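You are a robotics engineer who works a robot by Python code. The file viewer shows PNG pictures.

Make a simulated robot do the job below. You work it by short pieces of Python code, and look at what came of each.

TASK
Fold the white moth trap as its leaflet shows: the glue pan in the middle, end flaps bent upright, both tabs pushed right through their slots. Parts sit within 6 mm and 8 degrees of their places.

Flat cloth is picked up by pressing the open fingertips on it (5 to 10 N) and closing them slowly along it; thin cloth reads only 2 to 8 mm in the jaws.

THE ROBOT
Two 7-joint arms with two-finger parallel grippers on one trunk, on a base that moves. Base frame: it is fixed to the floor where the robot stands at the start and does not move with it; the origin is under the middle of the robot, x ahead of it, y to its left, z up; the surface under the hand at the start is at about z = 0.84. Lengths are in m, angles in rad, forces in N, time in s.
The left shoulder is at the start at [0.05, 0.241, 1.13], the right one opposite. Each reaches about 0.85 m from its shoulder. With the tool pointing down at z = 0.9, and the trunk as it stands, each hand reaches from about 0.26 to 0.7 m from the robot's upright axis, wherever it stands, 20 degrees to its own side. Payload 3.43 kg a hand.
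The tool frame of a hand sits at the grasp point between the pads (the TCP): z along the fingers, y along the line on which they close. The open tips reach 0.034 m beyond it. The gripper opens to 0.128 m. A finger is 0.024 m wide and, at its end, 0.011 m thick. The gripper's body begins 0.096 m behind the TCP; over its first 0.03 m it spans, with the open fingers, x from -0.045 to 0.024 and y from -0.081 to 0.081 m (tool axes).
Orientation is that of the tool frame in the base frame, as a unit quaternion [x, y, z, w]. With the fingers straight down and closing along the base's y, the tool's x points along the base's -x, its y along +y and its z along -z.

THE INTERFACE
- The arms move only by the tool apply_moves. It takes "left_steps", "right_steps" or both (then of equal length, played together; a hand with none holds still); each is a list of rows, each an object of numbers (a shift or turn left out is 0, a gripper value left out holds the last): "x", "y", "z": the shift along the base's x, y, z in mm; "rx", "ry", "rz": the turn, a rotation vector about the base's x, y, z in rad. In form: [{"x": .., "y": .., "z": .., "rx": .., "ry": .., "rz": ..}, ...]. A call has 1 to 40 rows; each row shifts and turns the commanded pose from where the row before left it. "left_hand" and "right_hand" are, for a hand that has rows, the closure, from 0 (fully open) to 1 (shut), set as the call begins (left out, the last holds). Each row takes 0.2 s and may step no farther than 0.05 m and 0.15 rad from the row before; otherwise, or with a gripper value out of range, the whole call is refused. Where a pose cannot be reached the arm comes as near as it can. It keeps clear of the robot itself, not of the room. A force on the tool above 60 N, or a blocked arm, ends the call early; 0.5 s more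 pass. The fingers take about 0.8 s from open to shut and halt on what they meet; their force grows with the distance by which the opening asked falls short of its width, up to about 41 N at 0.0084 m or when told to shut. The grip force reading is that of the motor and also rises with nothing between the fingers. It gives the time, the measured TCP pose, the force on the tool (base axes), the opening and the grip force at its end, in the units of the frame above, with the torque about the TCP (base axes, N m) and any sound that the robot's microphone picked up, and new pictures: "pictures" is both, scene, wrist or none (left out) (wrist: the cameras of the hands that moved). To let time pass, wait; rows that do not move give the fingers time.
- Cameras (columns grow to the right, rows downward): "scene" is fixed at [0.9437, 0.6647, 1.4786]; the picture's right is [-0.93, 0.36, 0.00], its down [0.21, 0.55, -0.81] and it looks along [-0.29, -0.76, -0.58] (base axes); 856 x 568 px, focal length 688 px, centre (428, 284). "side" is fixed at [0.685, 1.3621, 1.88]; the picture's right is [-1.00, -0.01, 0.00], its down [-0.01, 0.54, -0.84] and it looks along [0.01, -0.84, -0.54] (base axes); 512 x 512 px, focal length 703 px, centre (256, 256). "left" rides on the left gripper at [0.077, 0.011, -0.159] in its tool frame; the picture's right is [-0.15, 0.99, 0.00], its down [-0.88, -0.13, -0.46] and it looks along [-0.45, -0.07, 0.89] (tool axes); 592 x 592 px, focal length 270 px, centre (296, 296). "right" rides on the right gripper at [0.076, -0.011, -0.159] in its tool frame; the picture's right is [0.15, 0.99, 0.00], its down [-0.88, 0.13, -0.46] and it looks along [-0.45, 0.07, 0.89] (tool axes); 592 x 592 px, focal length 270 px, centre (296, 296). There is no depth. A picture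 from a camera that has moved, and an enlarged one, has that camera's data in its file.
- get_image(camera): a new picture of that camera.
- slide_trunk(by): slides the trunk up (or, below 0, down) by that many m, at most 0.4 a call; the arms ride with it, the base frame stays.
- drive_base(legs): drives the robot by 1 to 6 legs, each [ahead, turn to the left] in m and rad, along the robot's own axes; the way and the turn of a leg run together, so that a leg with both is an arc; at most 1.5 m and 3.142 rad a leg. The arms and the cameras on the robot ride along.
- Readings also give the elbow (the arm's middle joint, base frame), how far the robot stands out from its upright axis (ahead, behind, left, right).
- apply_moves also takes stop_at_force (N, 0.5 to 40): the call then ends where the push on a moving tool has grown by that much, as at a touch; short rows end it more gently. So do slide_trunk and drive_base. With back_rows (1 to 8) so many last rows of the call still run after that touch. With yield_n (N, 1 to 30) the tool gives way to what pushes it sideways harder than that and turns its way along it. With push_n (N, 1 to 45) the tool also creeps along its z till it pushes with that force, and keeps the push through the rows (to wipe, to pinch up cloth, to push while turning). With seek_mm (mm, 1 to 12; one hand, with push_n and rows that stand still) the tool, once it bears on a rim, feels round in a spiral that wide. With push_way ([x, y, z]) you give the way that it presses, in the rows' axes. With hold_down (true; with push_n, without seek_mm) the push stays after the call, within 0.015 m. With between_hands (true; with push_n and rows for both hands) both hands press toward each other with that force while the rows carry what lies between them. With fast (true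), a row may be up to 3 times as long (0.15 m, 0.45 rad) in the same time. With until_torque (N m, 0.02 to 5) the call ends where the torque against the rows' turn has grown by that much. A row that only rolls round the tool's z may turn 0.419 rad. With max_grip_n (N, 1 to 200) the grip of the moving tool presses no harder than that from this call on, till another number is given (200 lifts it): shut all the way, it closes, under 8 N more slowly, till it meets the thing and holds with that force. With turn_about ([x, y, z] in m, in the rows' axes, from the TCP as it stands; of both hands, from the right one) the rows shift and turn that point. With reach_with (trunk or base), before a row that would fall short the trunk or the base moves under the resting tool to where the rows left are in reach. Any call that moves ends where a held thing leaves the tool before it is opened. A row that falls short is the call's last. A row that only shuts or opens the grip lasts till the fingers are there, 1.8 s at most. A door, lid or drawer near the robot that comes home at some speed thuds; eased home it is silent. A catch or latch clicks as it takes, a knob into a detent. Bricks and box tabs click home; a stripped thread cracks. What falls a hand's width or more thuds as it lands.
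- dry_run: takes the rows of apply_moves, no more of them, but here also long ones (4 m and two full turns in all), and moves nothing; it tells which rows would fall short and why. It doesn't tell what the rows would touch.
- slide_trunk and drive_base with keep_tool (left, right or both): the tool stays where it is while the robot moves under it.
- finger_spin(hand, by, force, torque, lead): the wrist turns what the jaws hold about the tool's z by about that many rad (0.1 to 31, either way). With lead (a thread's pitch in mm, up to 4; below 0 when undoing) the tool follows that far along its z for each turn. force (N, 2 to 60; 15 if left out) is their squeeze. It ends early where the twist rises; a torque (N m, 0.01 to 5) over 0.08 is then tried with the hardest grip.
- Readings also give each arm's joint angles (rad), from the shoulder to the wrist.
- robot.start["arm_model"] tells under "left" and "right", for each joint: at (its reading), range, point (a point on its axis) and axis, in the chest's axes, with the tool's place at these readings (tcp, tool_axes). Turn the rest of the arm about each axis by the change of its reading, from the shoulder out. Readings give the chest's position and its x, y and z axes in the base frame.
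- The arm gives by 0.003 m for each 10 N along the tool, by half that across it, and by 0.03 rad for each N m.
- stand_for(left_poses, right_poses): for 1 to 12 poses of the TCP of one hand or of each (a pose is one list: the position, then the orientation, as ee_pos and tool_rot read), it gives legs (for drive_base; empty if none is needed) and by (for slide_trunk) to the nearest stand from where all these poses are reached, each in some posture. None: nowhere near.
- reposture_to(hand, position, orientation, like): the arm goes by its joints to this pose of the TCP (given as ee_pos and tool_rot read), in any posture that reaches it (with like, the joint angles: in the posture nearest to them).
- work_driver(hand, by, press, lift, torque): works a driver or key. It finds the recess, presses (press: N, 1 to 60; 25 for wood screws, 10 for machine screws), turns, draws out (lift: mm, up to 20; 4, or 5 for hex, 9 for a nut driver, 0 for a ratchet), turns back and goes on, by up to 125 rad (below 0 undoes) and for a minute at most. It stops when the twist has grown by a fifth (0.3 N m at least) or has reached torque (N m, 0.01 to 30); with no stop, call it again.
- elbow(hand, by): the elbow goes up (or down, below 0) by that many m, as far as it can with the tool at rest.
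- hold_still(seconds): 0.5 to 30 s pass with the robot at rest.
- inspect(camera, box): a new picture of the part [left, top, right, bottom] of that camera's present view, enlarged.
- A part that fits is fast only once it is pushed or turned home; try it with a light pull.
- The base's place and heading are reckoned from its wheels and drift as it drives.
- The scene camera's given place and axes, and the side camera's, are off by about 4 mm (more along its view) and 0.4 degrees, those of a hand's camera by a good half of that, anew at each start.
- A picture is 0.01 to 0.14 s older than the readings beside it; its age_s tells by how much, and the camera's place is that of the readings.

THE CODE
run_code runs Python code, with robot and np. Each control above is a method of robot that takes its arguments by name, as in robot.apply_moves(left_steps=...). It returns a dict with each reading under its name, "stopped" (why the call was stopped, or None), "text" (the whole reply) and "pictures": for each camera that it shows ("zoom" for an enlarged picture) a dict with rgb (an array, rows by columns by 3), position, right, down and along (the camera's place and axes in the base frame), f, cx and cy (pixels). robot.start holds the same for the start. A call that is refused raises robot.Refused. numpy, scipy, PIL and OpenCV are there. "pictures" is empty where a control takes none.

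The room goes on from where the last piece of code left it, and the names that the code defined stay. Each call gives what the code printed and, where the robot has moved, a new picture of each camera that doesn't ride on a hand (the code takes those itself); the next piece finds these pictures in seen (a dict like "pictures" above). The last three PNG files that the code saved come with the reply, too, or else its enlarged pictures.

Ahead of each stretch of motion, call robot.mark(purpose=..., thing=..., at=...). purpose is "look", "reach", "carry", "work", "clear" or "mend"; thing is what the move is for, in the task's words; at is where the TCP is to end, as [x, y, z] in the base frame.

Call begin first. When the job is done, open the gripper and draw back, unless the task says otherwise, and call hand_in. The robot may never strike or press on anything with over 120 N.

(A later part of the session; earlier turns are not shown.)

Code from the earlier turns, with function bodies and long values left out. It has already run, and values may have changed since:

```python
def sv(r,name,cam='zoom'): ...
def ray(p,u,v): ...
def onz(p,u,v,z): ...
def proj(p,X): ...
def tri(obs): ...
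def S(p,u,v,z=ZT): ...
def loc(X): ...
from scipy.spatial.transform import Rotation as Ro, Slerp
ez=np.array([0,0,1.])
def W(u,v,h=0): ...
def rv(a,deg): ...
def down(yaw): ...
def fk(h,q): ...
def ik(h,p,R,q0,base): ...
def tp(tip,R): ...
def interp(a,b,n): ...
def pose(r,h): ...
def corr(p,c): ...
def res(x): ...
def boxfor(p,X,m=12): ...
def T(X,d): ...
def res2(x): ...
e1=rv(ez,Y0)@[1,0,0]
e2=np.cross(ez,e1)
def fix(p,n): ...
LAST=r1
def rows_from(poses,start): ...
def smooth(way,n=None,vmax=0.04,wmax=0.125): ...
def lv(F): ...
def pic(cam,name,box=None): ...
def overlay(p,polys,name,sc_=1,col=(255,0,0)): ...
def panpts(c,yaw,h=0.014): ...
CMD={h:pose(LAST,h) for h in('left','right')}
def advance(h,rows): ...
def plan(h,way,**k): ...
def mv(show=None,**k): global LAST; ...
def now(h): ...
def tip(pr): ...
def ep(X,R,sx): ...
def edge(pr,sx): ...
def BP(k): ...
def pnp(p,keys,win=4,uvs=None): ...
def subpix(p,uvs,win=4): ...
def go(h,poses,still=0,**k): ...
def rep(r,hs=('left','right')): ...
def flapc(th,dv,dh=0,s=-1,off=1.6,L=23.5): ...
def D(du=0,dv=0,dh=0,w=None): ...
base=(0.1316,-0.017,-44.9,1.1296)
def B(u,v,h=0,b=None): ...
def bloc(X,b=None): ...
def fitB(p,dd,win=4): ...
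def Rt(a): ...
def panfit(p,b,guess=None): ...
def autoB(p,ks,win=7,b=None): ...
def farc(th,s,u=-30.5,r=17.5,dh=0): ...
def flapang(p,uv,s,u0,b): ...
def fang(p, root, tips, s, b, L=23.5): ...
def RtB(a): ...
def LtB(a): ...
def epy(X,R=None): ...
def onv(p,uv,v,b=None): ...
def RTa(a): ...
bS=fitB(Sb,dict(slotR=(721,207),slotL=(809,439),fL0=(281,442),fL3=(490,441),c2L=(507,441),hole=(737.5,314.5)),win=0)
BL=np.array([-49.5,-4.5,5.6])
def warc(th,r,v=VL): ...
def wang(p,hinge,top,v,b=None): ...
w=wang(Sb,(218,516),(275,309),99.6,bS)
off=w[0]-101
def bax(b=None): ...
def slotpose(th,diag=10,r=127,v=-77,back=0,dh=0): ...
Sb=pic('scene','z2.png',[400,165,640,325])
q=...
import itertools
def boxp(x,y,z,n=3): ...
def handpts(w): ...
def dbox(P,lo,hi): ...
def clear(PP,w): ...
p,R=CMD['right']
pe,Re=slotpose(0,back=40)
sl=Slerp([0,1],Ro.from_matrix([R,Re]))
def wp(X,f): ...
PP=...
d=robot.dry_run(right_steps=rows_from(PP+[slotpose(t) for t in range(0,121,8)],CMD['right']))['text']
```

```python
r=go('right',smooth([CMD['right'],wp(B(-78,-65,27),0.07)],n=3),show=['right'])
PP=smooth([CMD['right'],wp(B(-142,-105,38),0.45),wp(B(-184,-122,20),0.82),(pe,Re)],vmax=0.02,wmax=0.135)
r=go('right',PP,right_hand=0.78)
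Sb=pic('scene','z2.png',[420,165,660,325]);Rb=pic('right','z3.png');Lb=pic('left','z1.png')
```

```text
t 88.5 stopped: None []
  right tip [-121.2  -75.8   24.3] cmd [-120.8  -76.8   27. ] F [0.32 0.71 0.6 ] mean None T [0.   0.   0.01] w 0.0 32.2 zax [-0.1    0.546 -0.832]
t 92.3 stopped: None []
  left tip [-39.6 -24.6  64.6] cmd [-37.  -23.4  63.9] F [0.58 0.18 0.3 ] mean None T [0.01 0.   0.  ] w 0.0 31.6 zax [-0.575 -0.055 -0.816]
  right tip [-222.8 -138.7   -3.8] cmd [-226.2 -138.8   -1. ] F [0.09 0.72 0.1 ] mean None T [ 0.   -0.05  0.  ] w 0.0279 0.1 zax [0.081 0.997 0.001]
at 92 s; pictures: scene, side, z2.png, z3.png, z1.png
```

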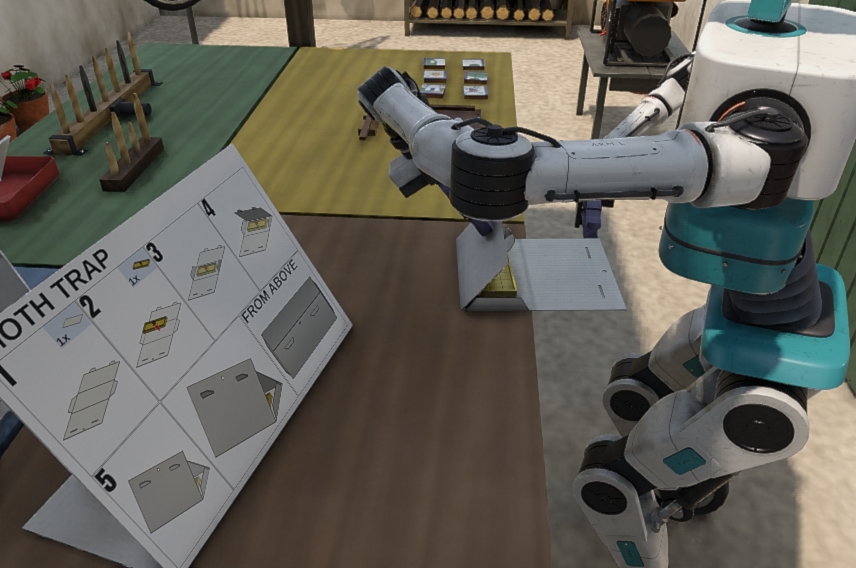

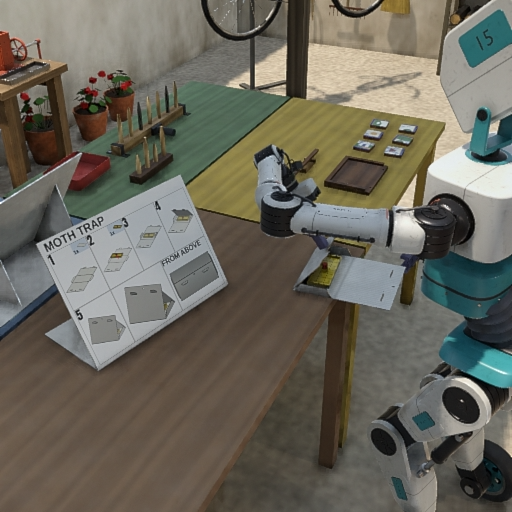

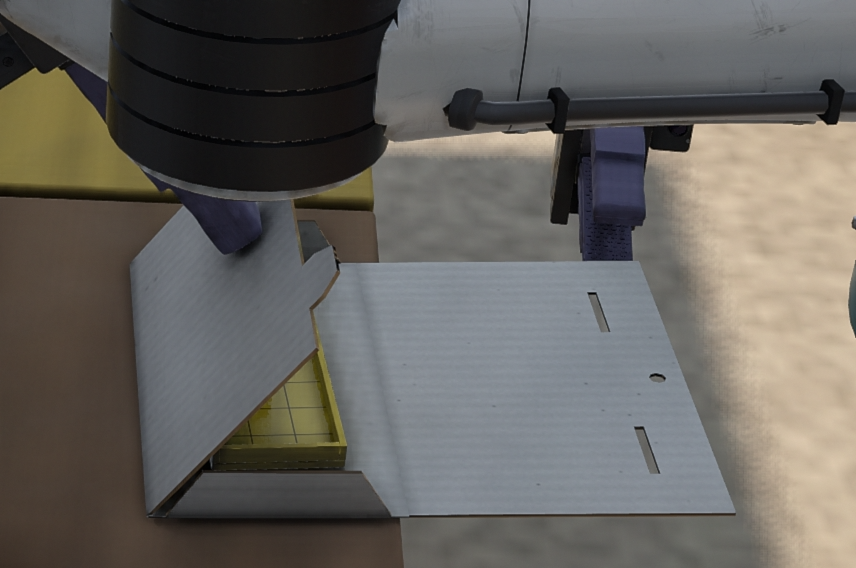

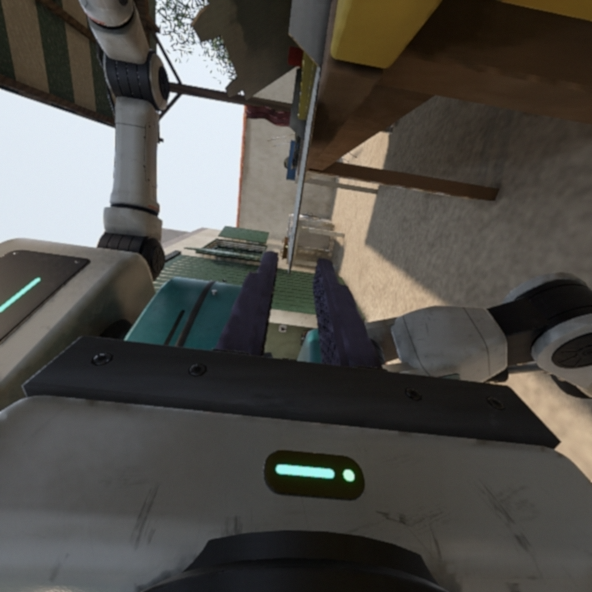

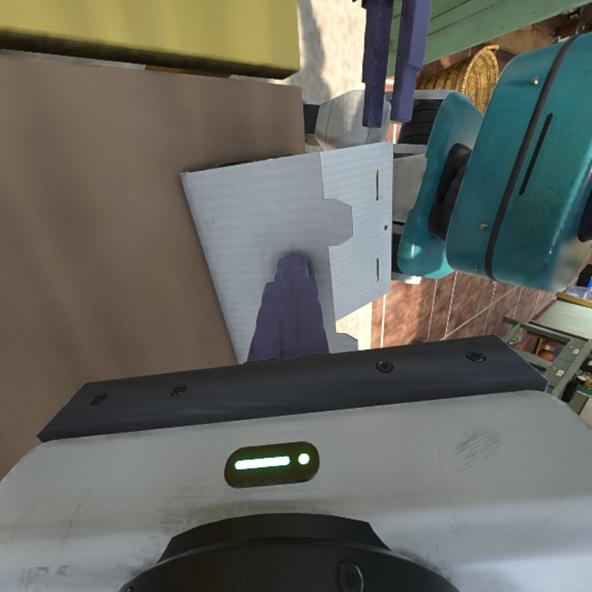

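```python
bS=fitB(Sb,dict(slotR=(640,261.5),slotL=(735,513),fL0=(167,516),fL3=(391,516),c2L=(409,516),hole=(657.5,378)),win=0)
zR=pic('right','z1.png',[245,200,345,300]);zS=pic('scene','z2.png',[560,200,630,262]);zL=pic('left','z3.png',[330,90,440,200])
p,R=now('right');Fp=np.array([p+R@[x,y,.034] for y in(-.014,.014) for x in(.0117,-.0117)])
print([bloc(x) for x in Fp]);print(proj(zR,Fp),proj(zR,B(-192.2,-99.6,-1)),zR['f']);print(proj(zS,Fp),proj(zS,B(-192.2,-99.6,0)),zS['f']);print(proj(zL,Fp),proj(zL,B(-192.2,-99.6,0)))
```

```text
blank [-50.7731  -3.7668   5.532    1.4513] 7.63
[array([-174.5, -120.6,   10.1]), array([-197.5, -116.5,   10.2]), array([-174.5, -120.6,  -17.9]), array([-197.5, -116.5,  -17.8])]
[[204.7512 311.4144]
 [183.4703 482.2265]
 [427.089  343.27  ]
 [394.8305 511.0631]] [273.1589 427.4021] 1596.8
[[350.099  256.4738]
 [475.2886 267.6394]
 [330.2294 380.9072]
 [453.6772 392.2515]] [457.7828 360.2706] 6302.1
[[329.6186 142.8995]
 [401.2349 159.2465]
 [219.2453 170.1669]
 [290.3626 184.3748]] [341.6309 262.2621]
at 92 s; pictures: z1.png, z2.png, z3.png
```

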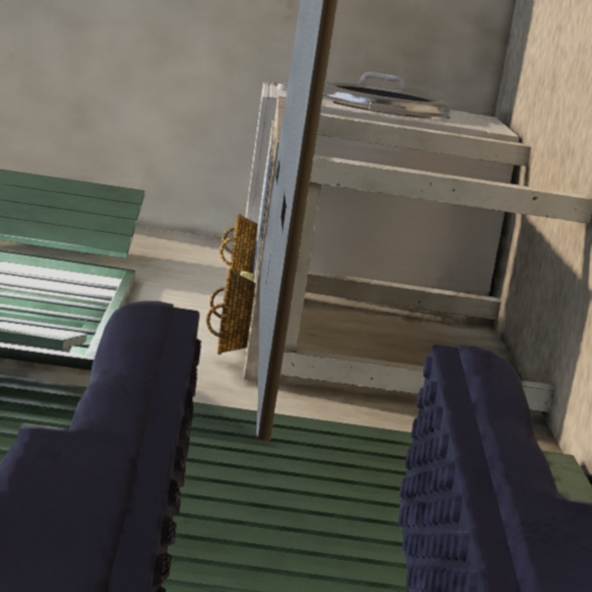

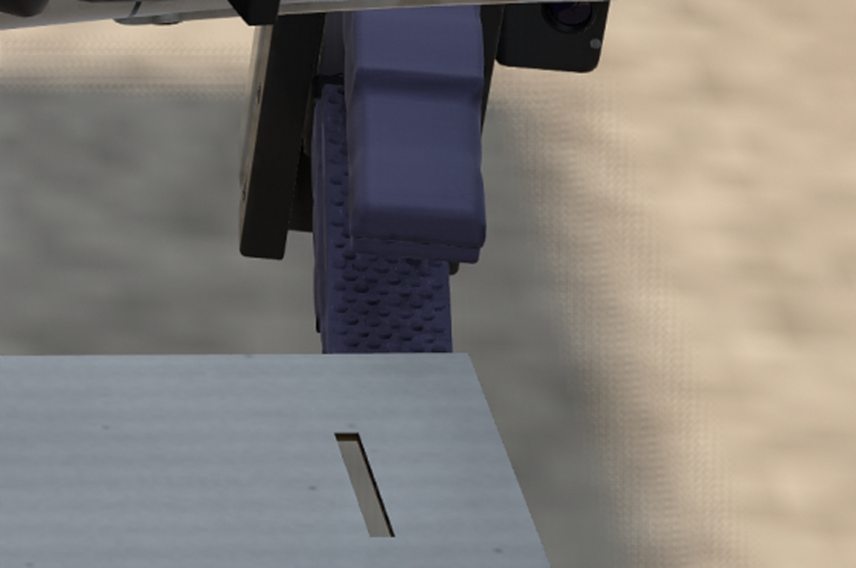

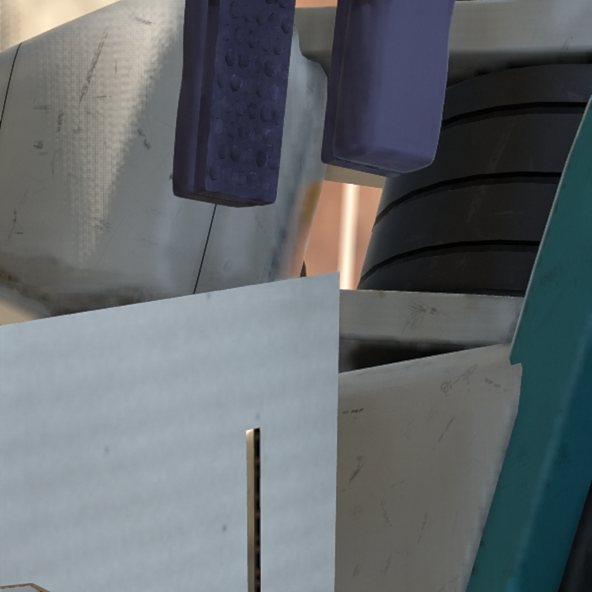

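```python
a1,a2=bax();CMD['right']=(p+0.0015*a1-0.0009*ez,R)
r=go('right',smooth([CMD['right'],slotpose(0,back=26),slotpose(0)],n=6),show=['right'])
zR=pic('right','z1.png',[245,200,345,300]);zS=pic('scene','z2.png',[560,210,630,272])
p,R=now('right');print(proj(zR,np.array([p+R@[x,0,z_] for x,z_ in((.012,.034),(.012,.013),(.04,.018))])))
```

```text
t 94.0 stopped: None []
  right tip [-224.3  -96.9    1. ] cmd [-223.1  -98.9   -1. ] F [-0.18  0.13 -0.2 ] mean None T [-0.01 -0.03  0.  ] w 0.0279 0.0 zax [0.08  0.997 0.002]
[[316.7713 325.1251]
 [317.459  384.6388]
 [356.449  125.6106]]
at 94 s; pictures: scene, side, z1.png, z2.png
```

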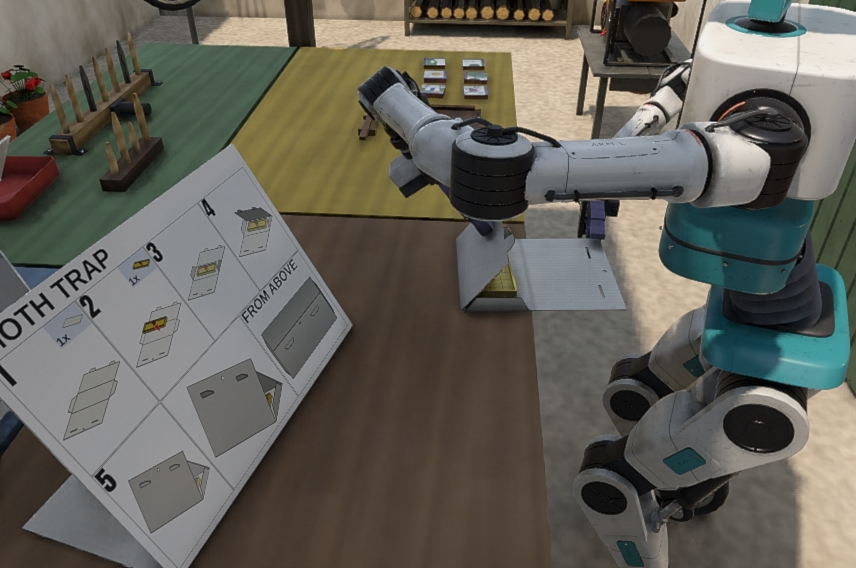

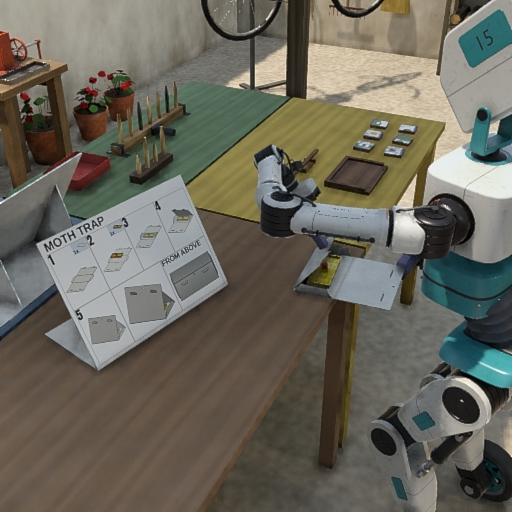

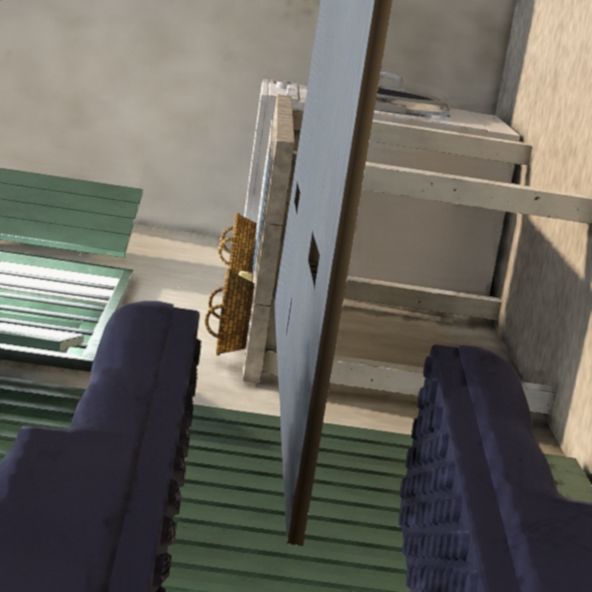

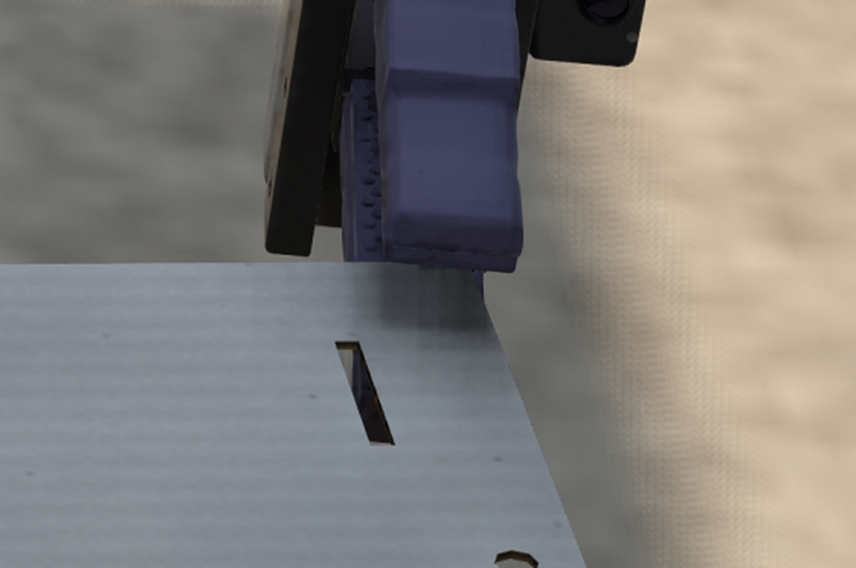

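```python
r=mv(right_steps=[{}],right_hand=1.0)
zS=pic('scene','z1.png',[560,210,630,272])
robot.mark(purpose='work',thing='slot wall of the trap',at=slotpose(120)[0].tolist())
r=go('right',[slotpose(t) for t in(2,6,12,19,26,33,40,47,53,58,60)],still=2)
Sb=pic('scene','z2.png',[420,165,660,325]);Lb=pic('left','z3.png')
```

```text
t 94.7 stopped: None []
  left tip [-39.7 -24.7  64.6] cmd [-37.  -23.4  63.9] F [ 0.58 -0.05  1.1 ] mean [0.48 0.26 0.79] T [0.02 0.02 0.  ] w 0.0 31.9 zax [-0.575 -0.055 -0.816]
  right tip [-224.4  -96.8    0.7] cmd [-223.1  -98.9   -1. ] F [0.32 0.94 0.2 ] mean [-0.03 -0.    0.07] T [-0.03  0.06 -0.07] w 0.0012 41.2 zax [ 0.079  0.997 -0.001]
t 97.4 stopped: None []
  left tip [-39.6 -24.5  64.5] cmd [-37.  -23.4  63.9] F [ 0.13 -0.49 -0.5 ] mean [0.9  0.22 0.17] T [ 0.01 -0.03  0.  ] w 0.0 31.0 zax [-0.572 -0.054 -0.818]
  right tip [-163.1  -91.1  111.1] cmd [-159.9  -92.7  109. ] F [-0.18 -0.31  0.5 ] mean [-0.39  0.2   0.01] T [-0.01 -0.03  0.06] w 0.0012 41.6 zax [-0.009  0.989 -0.15 ]
at 97 s; pictures: scene, side, z1.png, z2.png, z3.png
```

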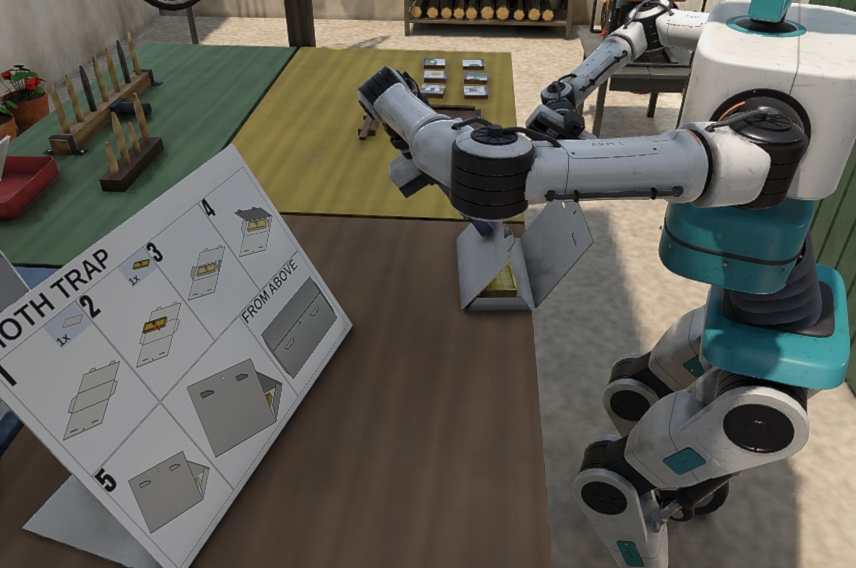

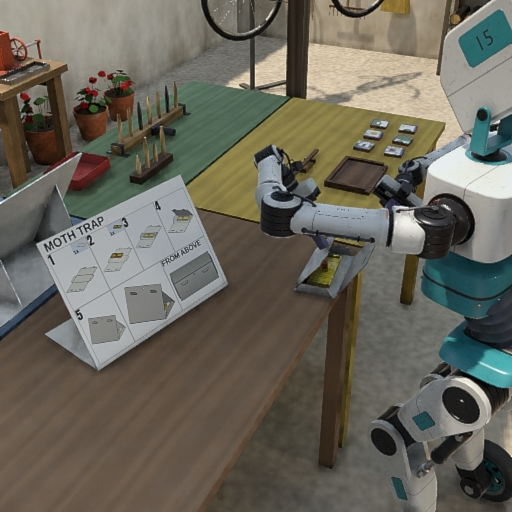

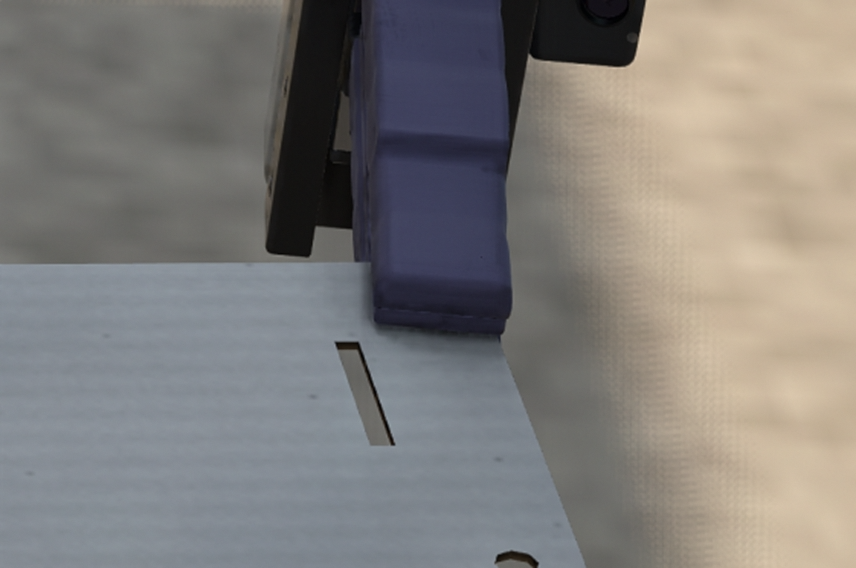

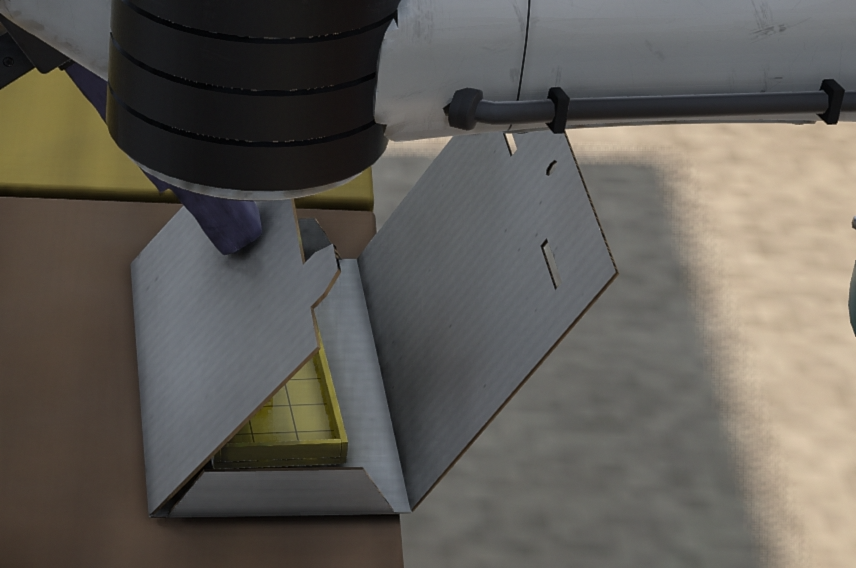

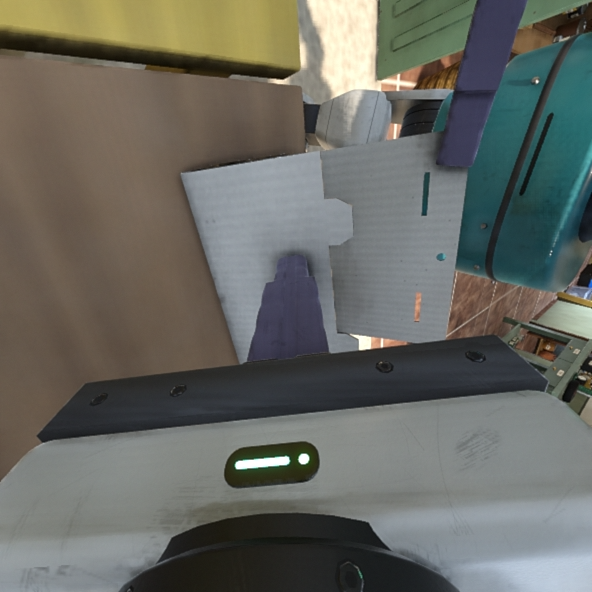

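```python
print(wang(Sb,(412,511),(616,272),99.6,bS),wang(Sb,(150,515),(319,347),99.6,bS))
OFF=np.array([0.,0.])
def sp(th,du,dh):
    p,R=slotpose(th);return p+(du*a1+dh*ez)/1000,R
ths=[63,69,76,83,90,96,101,104];n=len(ths)
BLl=np.array([-49.5,-4.5,5.6])
PR=[sp(t,0.9*min(1,(i+1)/4),-2.0*min(1,(i+1)/4)) for i,t in enumerate(ths)]
r=go('right',PR,still=2)
Sb=pic('scene','z1.png',[445,205,555,320]);zL=pic('left','z2.png',[290,150,410,270]);Rb=pic('right','z3.png')
```

```text
(np.float64(120.1), np.float64(137.0), array([-55.8,  99.6,   3.1]), array([-124.6,   99.6,  121.6])) (np.float64(127.3), np.float64(107.0), array([54.1, 99.6,  1. ]), array([-10.8,  99.6,  86.1]))
t 99.5 stopped: None []
  left tip [-39.5 -24.8  64.4] cmd [-37.  -23.4  63.9] F [ 0.05  0.36 -0.1 ] mean [ 0.99 -0.69  0.73] T [ 0.   -0.03 -0.02] w 0.0 32.3 zax [-0.572 -0.054 -0.818]
  right tip [-66.5 -82.4 122.7] cmd [-65.3 -83.4 120.2] F [ 0.4  -0.58  3.4 ] mean [ 0.31 -0.06  3.27] T [-0.08  0.    0.08] w 0.0012 41.4 zax [-0.134  0.977 -0.168]
at 100 s; pictures: scene, side, z1.png, z2.png, z3.png
```

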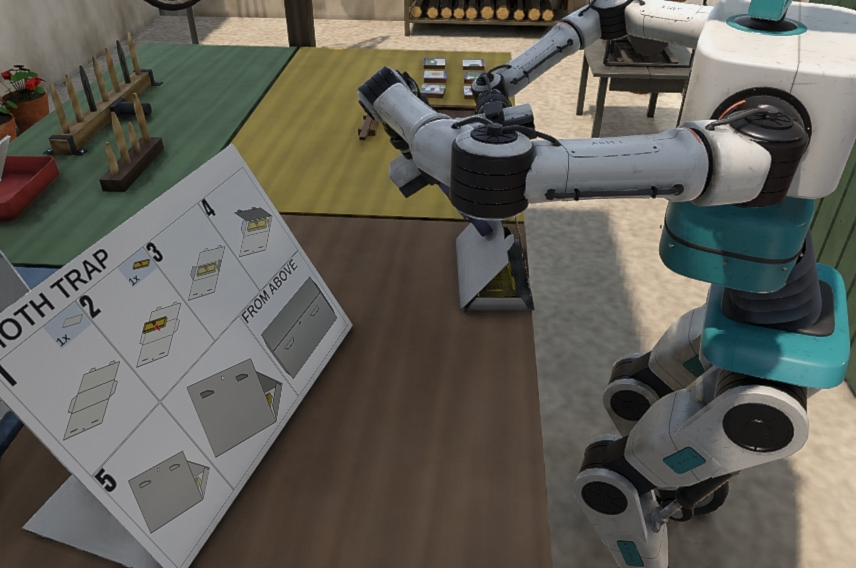

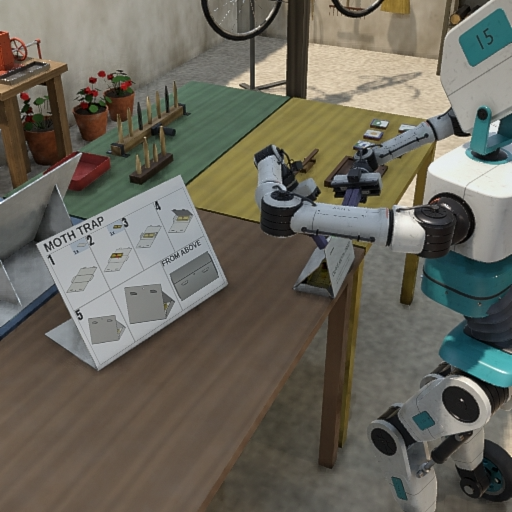

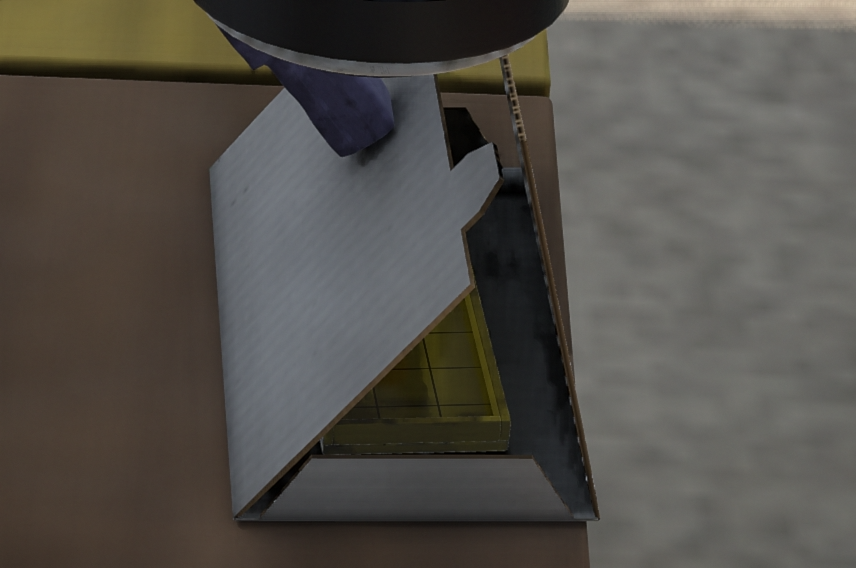

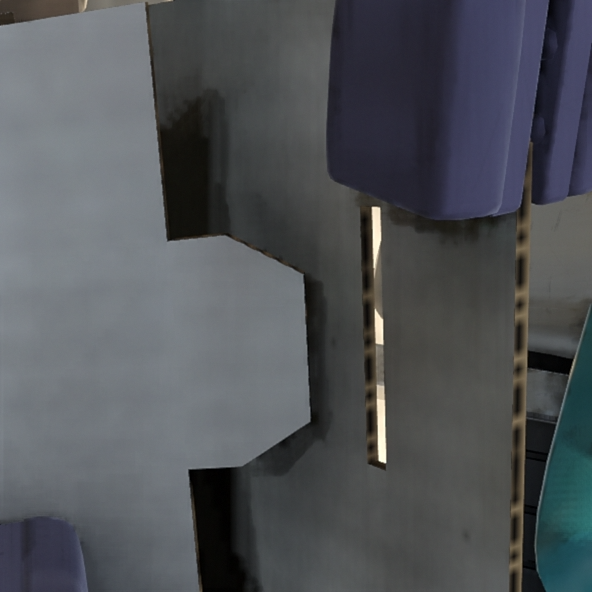

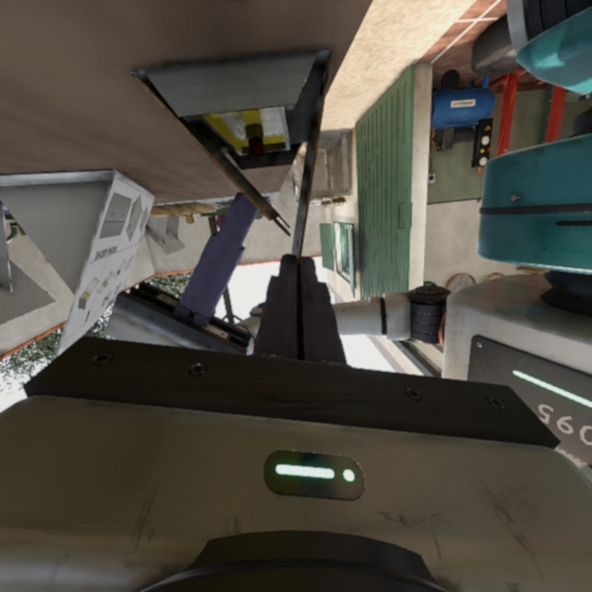

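```python
wa=wang(Sb,(236,517),(473,287),99.6,bS);wb=wang(Sb,(597,518),(522,141),99.6,bS);print(wa,wb)
def tipgap(thA,thB,AB=109.8,L=125.5):
    T_=np.array([AB+L*np.cos(np.radians(thA)),L*np.sin(np.radians(thA))]);b=np.radians(thB)
    return np.round([T_@[np.cos(b),np.sin(b)],T_@[np.sin(b),-np.cos(b)]],1)
print('s,gap',tipgap(wa[0],wb[0]))
def wallpt(which,ang,r,v,n=0,b=None):
    t=np.radians(ang);u0=54.9 if which=='A' else -54.9
    return B(u0+r*np.cos(t)+n*np.sin(t),v,-1+r*np.sin(t)-n*np.cos(t),b)
def predL(z,A_,B_): return proj(z,np.array([wallpt('A',A_,125.5,-45.4,.9),wallpt('A',A_,107.6,-38.8,.9),wallpt('B',B_,107.1,-37.6,.9),wallpt('B',B_,111.5,-37.6,.9),wallpt('B',B_,137.4,-37.6,.9)]))
print(predL(zL,wa[0],wb[0]));print(predL(zL,125.1,71.3)[:,0],predL(zL,125.1,73)[:,0])
zR=pic('right','z1.png',[240,185,330,275])
```

```text
(np.float64(128.1), np.float64(106.4), array([55. , 99.6,  1.7]), array([-10.6,  99.6,  85.5])) (np.float64(75.9), np.float64(137.4), array([-54.1,  99.6,   1.4]), array([-20.7,  99.6, 134.7]))
s,gap [103.7   7.3]
[[316.5087 414.0585]
 [193.4588 466.6764]
 [372.4115 460.8883]
 [390.7304 467.7245]
 [515.7831 514.3913]]
[309.7268 184.8742 318.0256 333.1246 436.7145] [309.7268 184.8742 338.5426 354.8725 466.7194]
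at 100 s; pictures: z1.png
```

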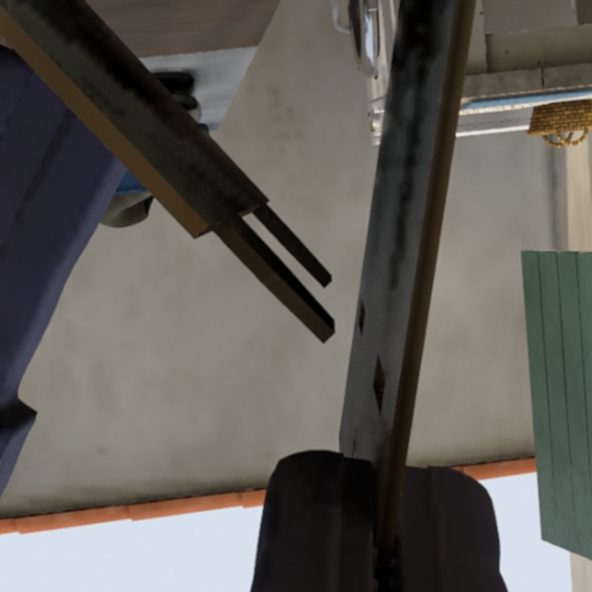

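```python
L0c=CMD['left'];A0=128.1
def lp(th,r=89.):
    return L0c[0]+warc(th,r)-warc(A0,89.),L0c[1]
def both(PL,PR,still=0,**k):
    return mv(left_steps=rows_from(PL,CMD['left'])+[{}]*still,right_steps=rows_from(PR,CMD['right'])+[{}]*still,**k)
def look():
    global Sb,zL,zR
    Sb=pic('scene','z1.png',[445,205,555,320]);zL=pic('left','z2.png',[290,150,410,270]);zR=pic('right','z3.png',[265,200,335,270])
r=both([lp(t) for t in(127.3,126,125.2,125.2)],[sp(t,0.9,h) for t,h in((104.8,-1.7),(106.3,-1.4),(107.8,-1.3),(108.5,-1.3))],still=2)
look()
```

```text
t 101.6 stopped: None []
  left tip [-35.7 -25.2  68. ] cmd [-33.3 -23.   66.6] F [ 0.85  0.09 -0.4 ] mean [ 0.76  0.65 -0.09] T [ 0.01 -0.02  0.01] w 0.0 31.5 zax [-0.572 -0.054 -0.818]
  right tip [-56.9 -80.3 120.4] cmd [-55.7 -82.5 118.1] F [ 0.58 -1.39  3.4 ] mean [ 0.64 -1.77  3.42] T [-0.04  0.03  0.  ] w 0.0011 40.8 zax [-0.152  0.975 -0.164]
at 102 s; pictures: scene, side, z1.png, z2.png, z3.png
```

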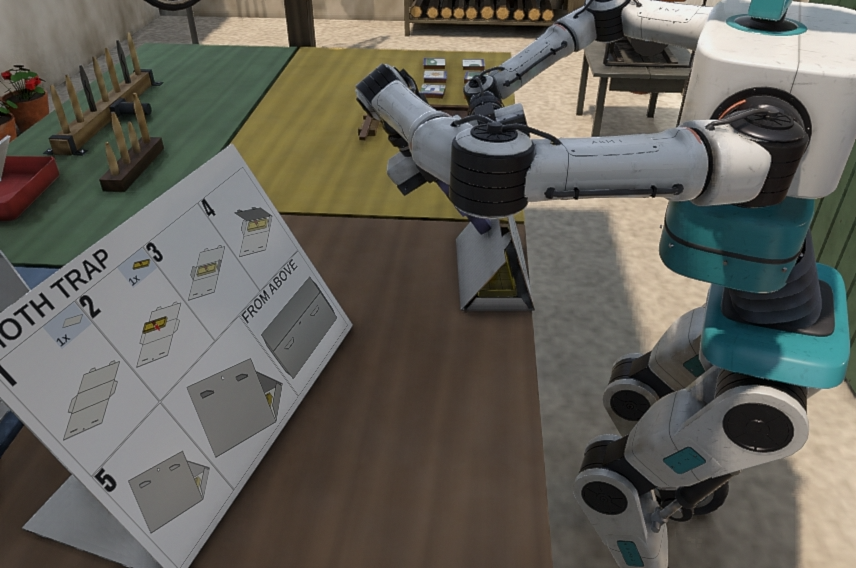

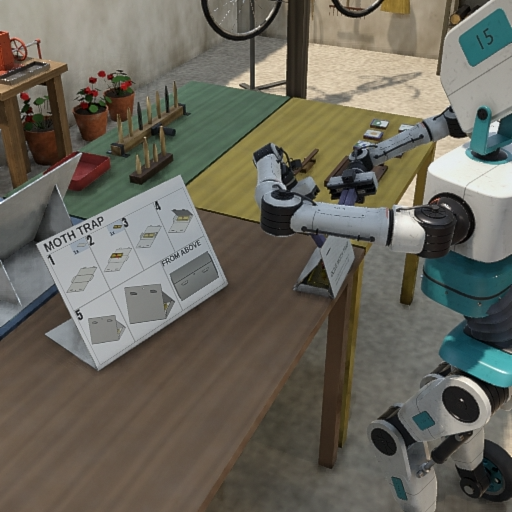

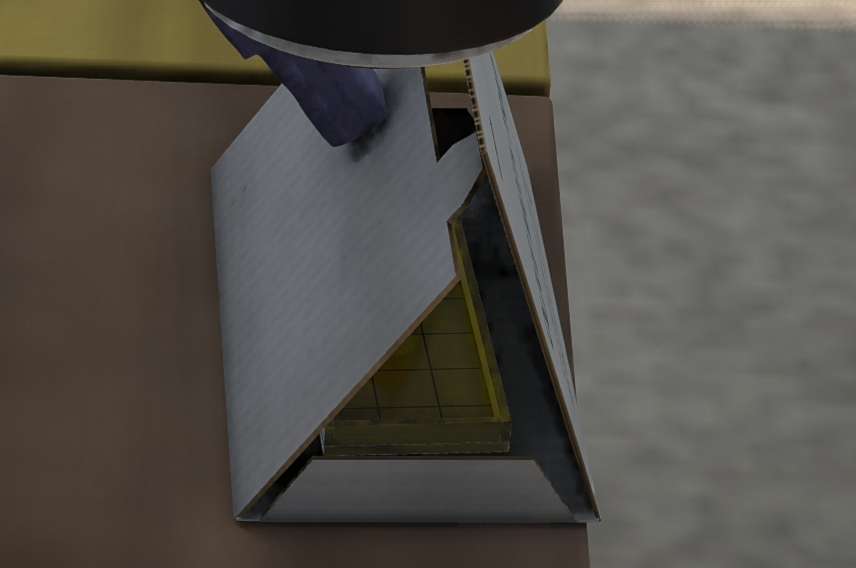

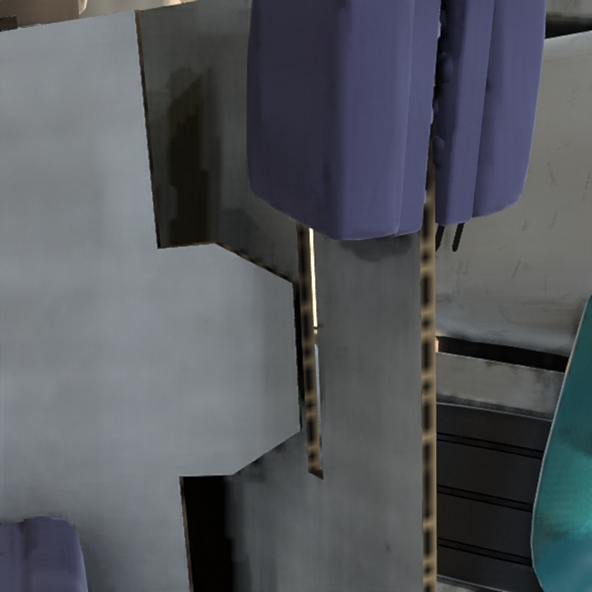

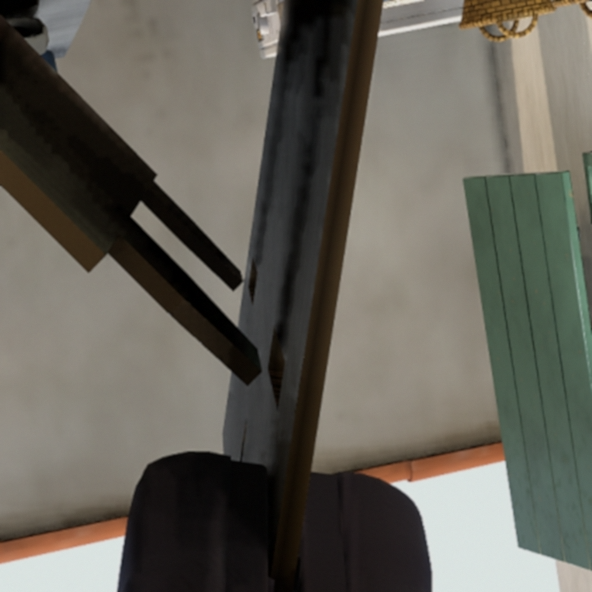

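```python
r=go('right',[sp(t,0.9,h) for t,h in((109.2,-1.0),(110.0,-0.8),(110.7,-0.8))],still=2)
look()
```

```text
t 102.7 stopped: None []
  left tip [-35.8 -24.4  68.2] cmd [-33.3 -23.   66.6] F [ 0.63 -0.14  0.9 ] mean [-0.08 -0.25  0.77] T [-0.    0.03 -0.04] w 0.0 32.2 zax [-0.575 -0.054 -0.817]
  right tip [-54.8 -79.7 118.5] cmd [-51.2 -82.  117. ] F [0.09 0.27 2.3 ] mean [ 0.39 -0.16  1.93] T [ 0.02 -0.06  0.01] w 0.0012 41.2 zax [-0.157  0.974 -0.163]
at 103 s; pictures: scene, side, z1.png, z2.png, z3.png
```

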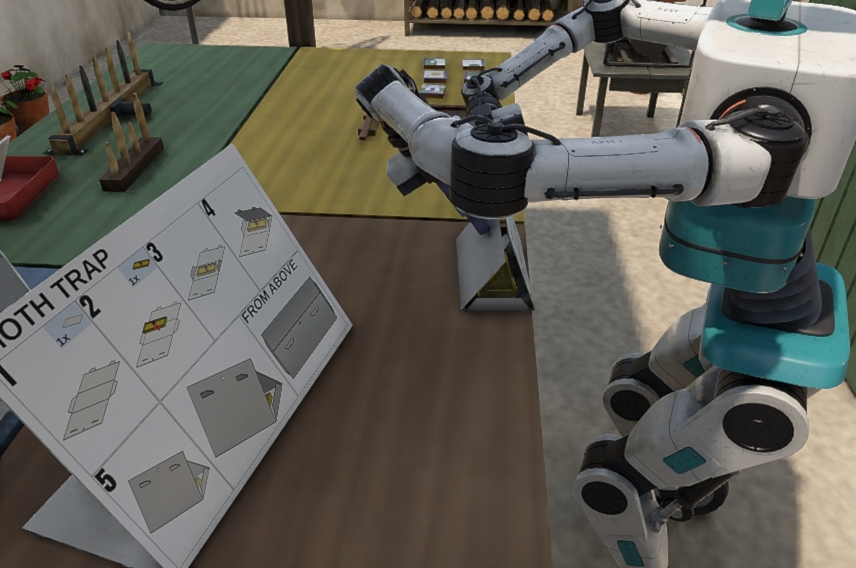

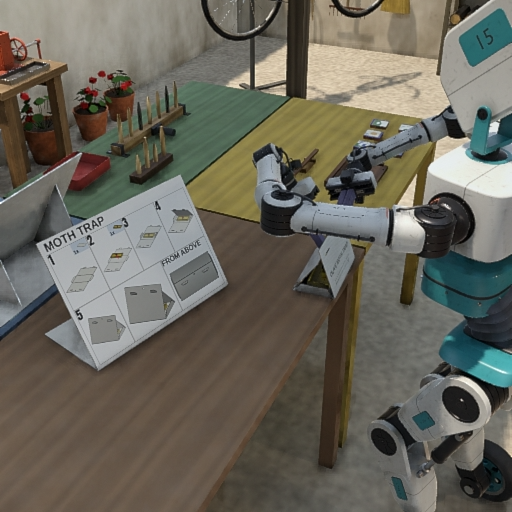

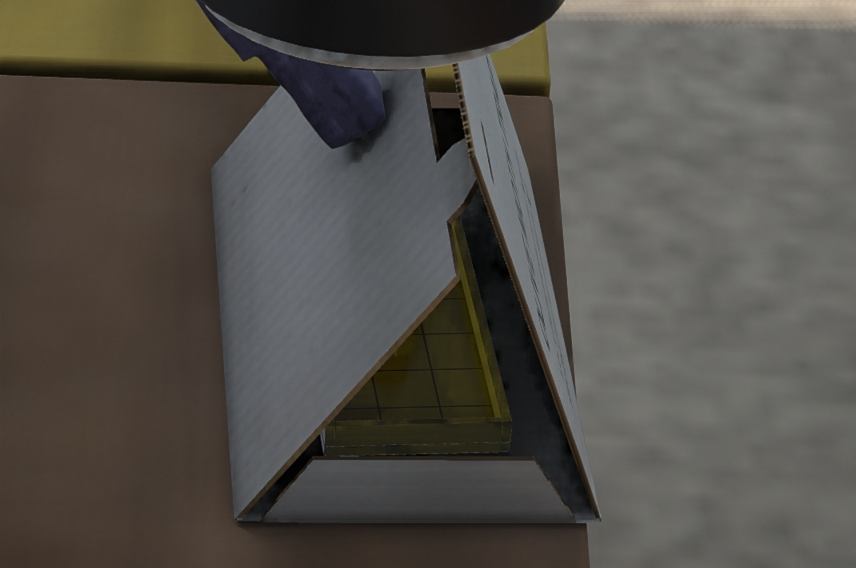

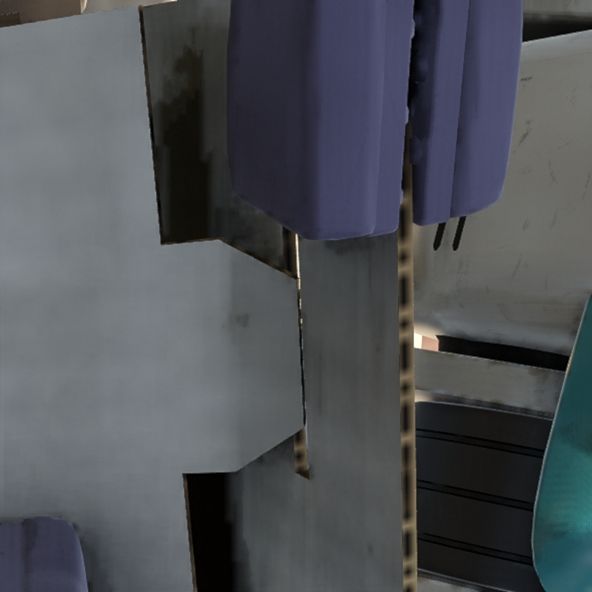

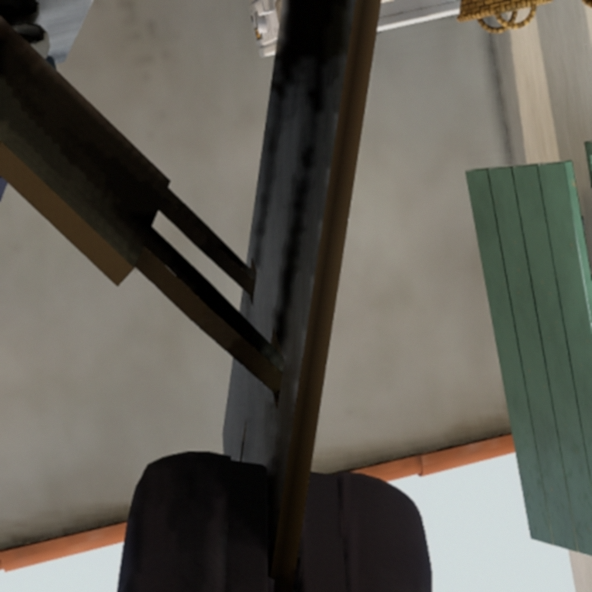

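```python
robot.mark(purpose='work',thing='tabs through their slots',at=sp(120.5,0.9,-0.8)[0].tolist())
seq=[(111.4,125.1),(112.3,124.6),(113.5,123.8),(114.8,123.0),(116,122.3)]
r=both([lp(a) for b,a in seq],[sp(b,0.9,-0.8) for b,a in seq],still=2,stop_at_force=8)
look()
```

```text
t 104.3 stopped: None ['heard: click, click']
  left tip [-31.9 -24.6  69.5] cmd [-29.6 -22.6  69. ] F [ 0.27  0.36 -0.3 ] mean [ 0.52 -0.18  0.12] T [ 0.04 -0.   -0.02] w 0.0 31.4 zax [-0.575 -0.054 -0.817]
  right tip [-43.7 -79.  116. ] cmd [-40.4 -81.  112.3] F [-1.44 -1.6   6.  ] mean [-1.67 -0.91  5.79] T [ 0.09 -0.17  0.02] w 0.0012 41.4 zax [-0.169  0.973 -0.157]
at 104 s; pictures: scene, side, z1.png, z2.png, z3.png
```

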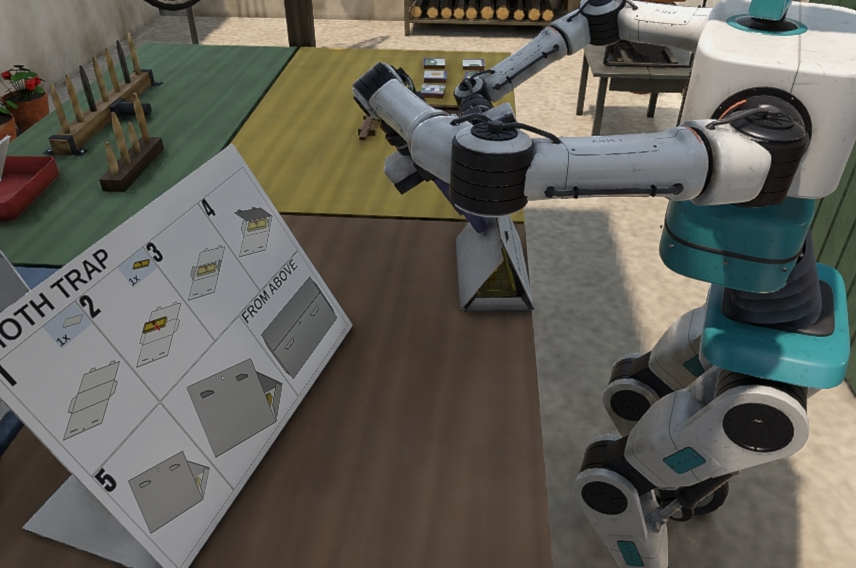

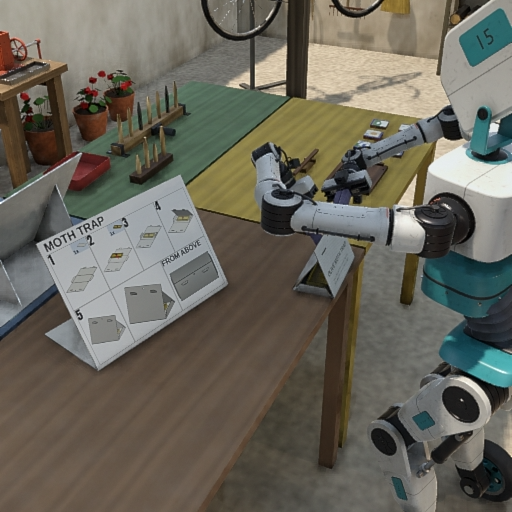

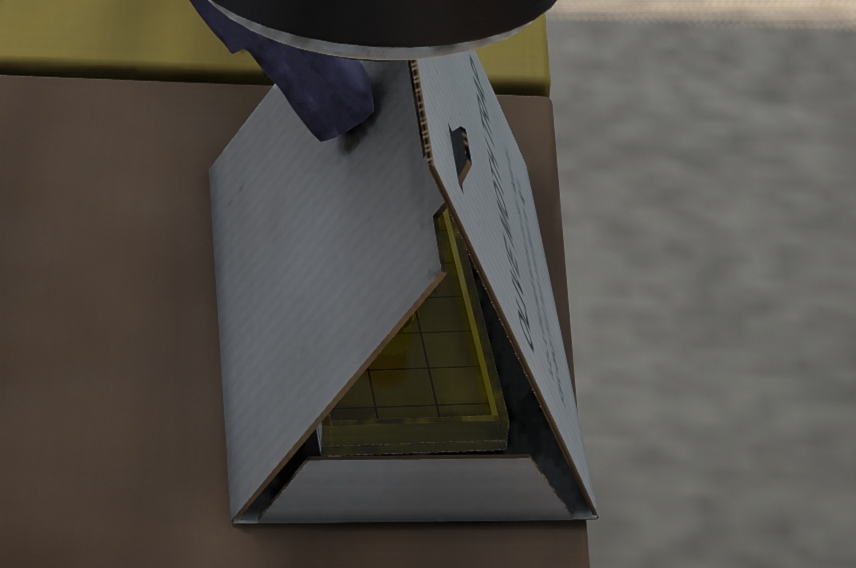

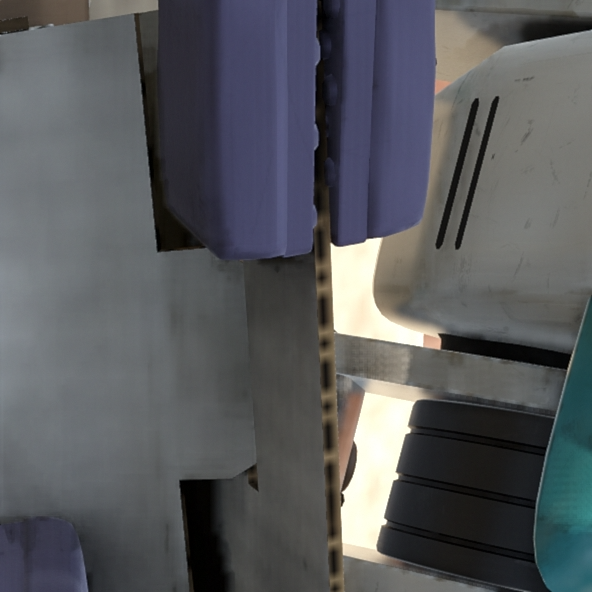

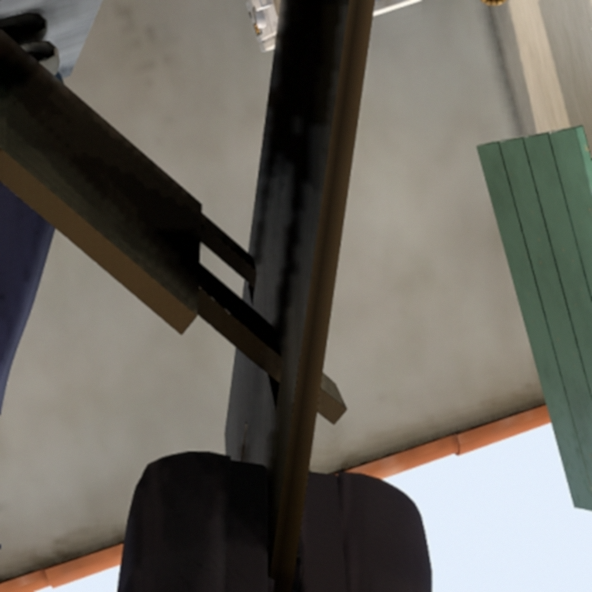

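```python
print(wang(Sb,(233,521),(443,272),99.6,bS),wang(Sb,(596,517),(431,163),99.6,bS))
seq=[(116.9,121.5),(118,120.5),(119,119.5),(119.9,118.6),(120.6,118)]
r=both([lp(a) for b,a in seq],[sp(b,0.9,-0.7) for b,a in seq],still=2,stop_at_force=9)
look()
```

```text
(np.float64(122.4), np.float64(107.2), array([55.8, 99.6,  0.2]), array([-1.6, 99.6, 90.7])) (np.float64(65.2), np.float64(138.3), array([-53.8,  99.6,   1.8]), array([  4.2,  99.6, 127.4]))
t 105.8 stopped: stopped in row 5 (right hand): the force on the tool changed by as much as was asked; the commanded pose now lies on the row's line, as far along as the tool got ['heard: click, click', "stopped in row 5 (right hand): the force on the tool changed by as much as was asked; the commanded pose now lies on the row's line, as far along as the tool got"]
  left tip [-28.6 -25.2  71.8] cmd [-28.6 -25.2  71.8] F [ 0.13 -0.49  0.7 ] mean None T [ 0.02 -0.04  0.  ] w 0.0 32.0 zax [-0.575 -0.054 -0.817]
  right tip [-39.3 -78.5 115.5] cmd [-39.3 -78.5 115.5] F [-0.49  0.32  2.8 ] mean None T [-0.01 -0.12  0.  ] w 0.0012 41.2 zax [-0.181  0.972 -0.151]
at 106 s; pictures: scene, side, z1.png, z2.png, z3.png
```

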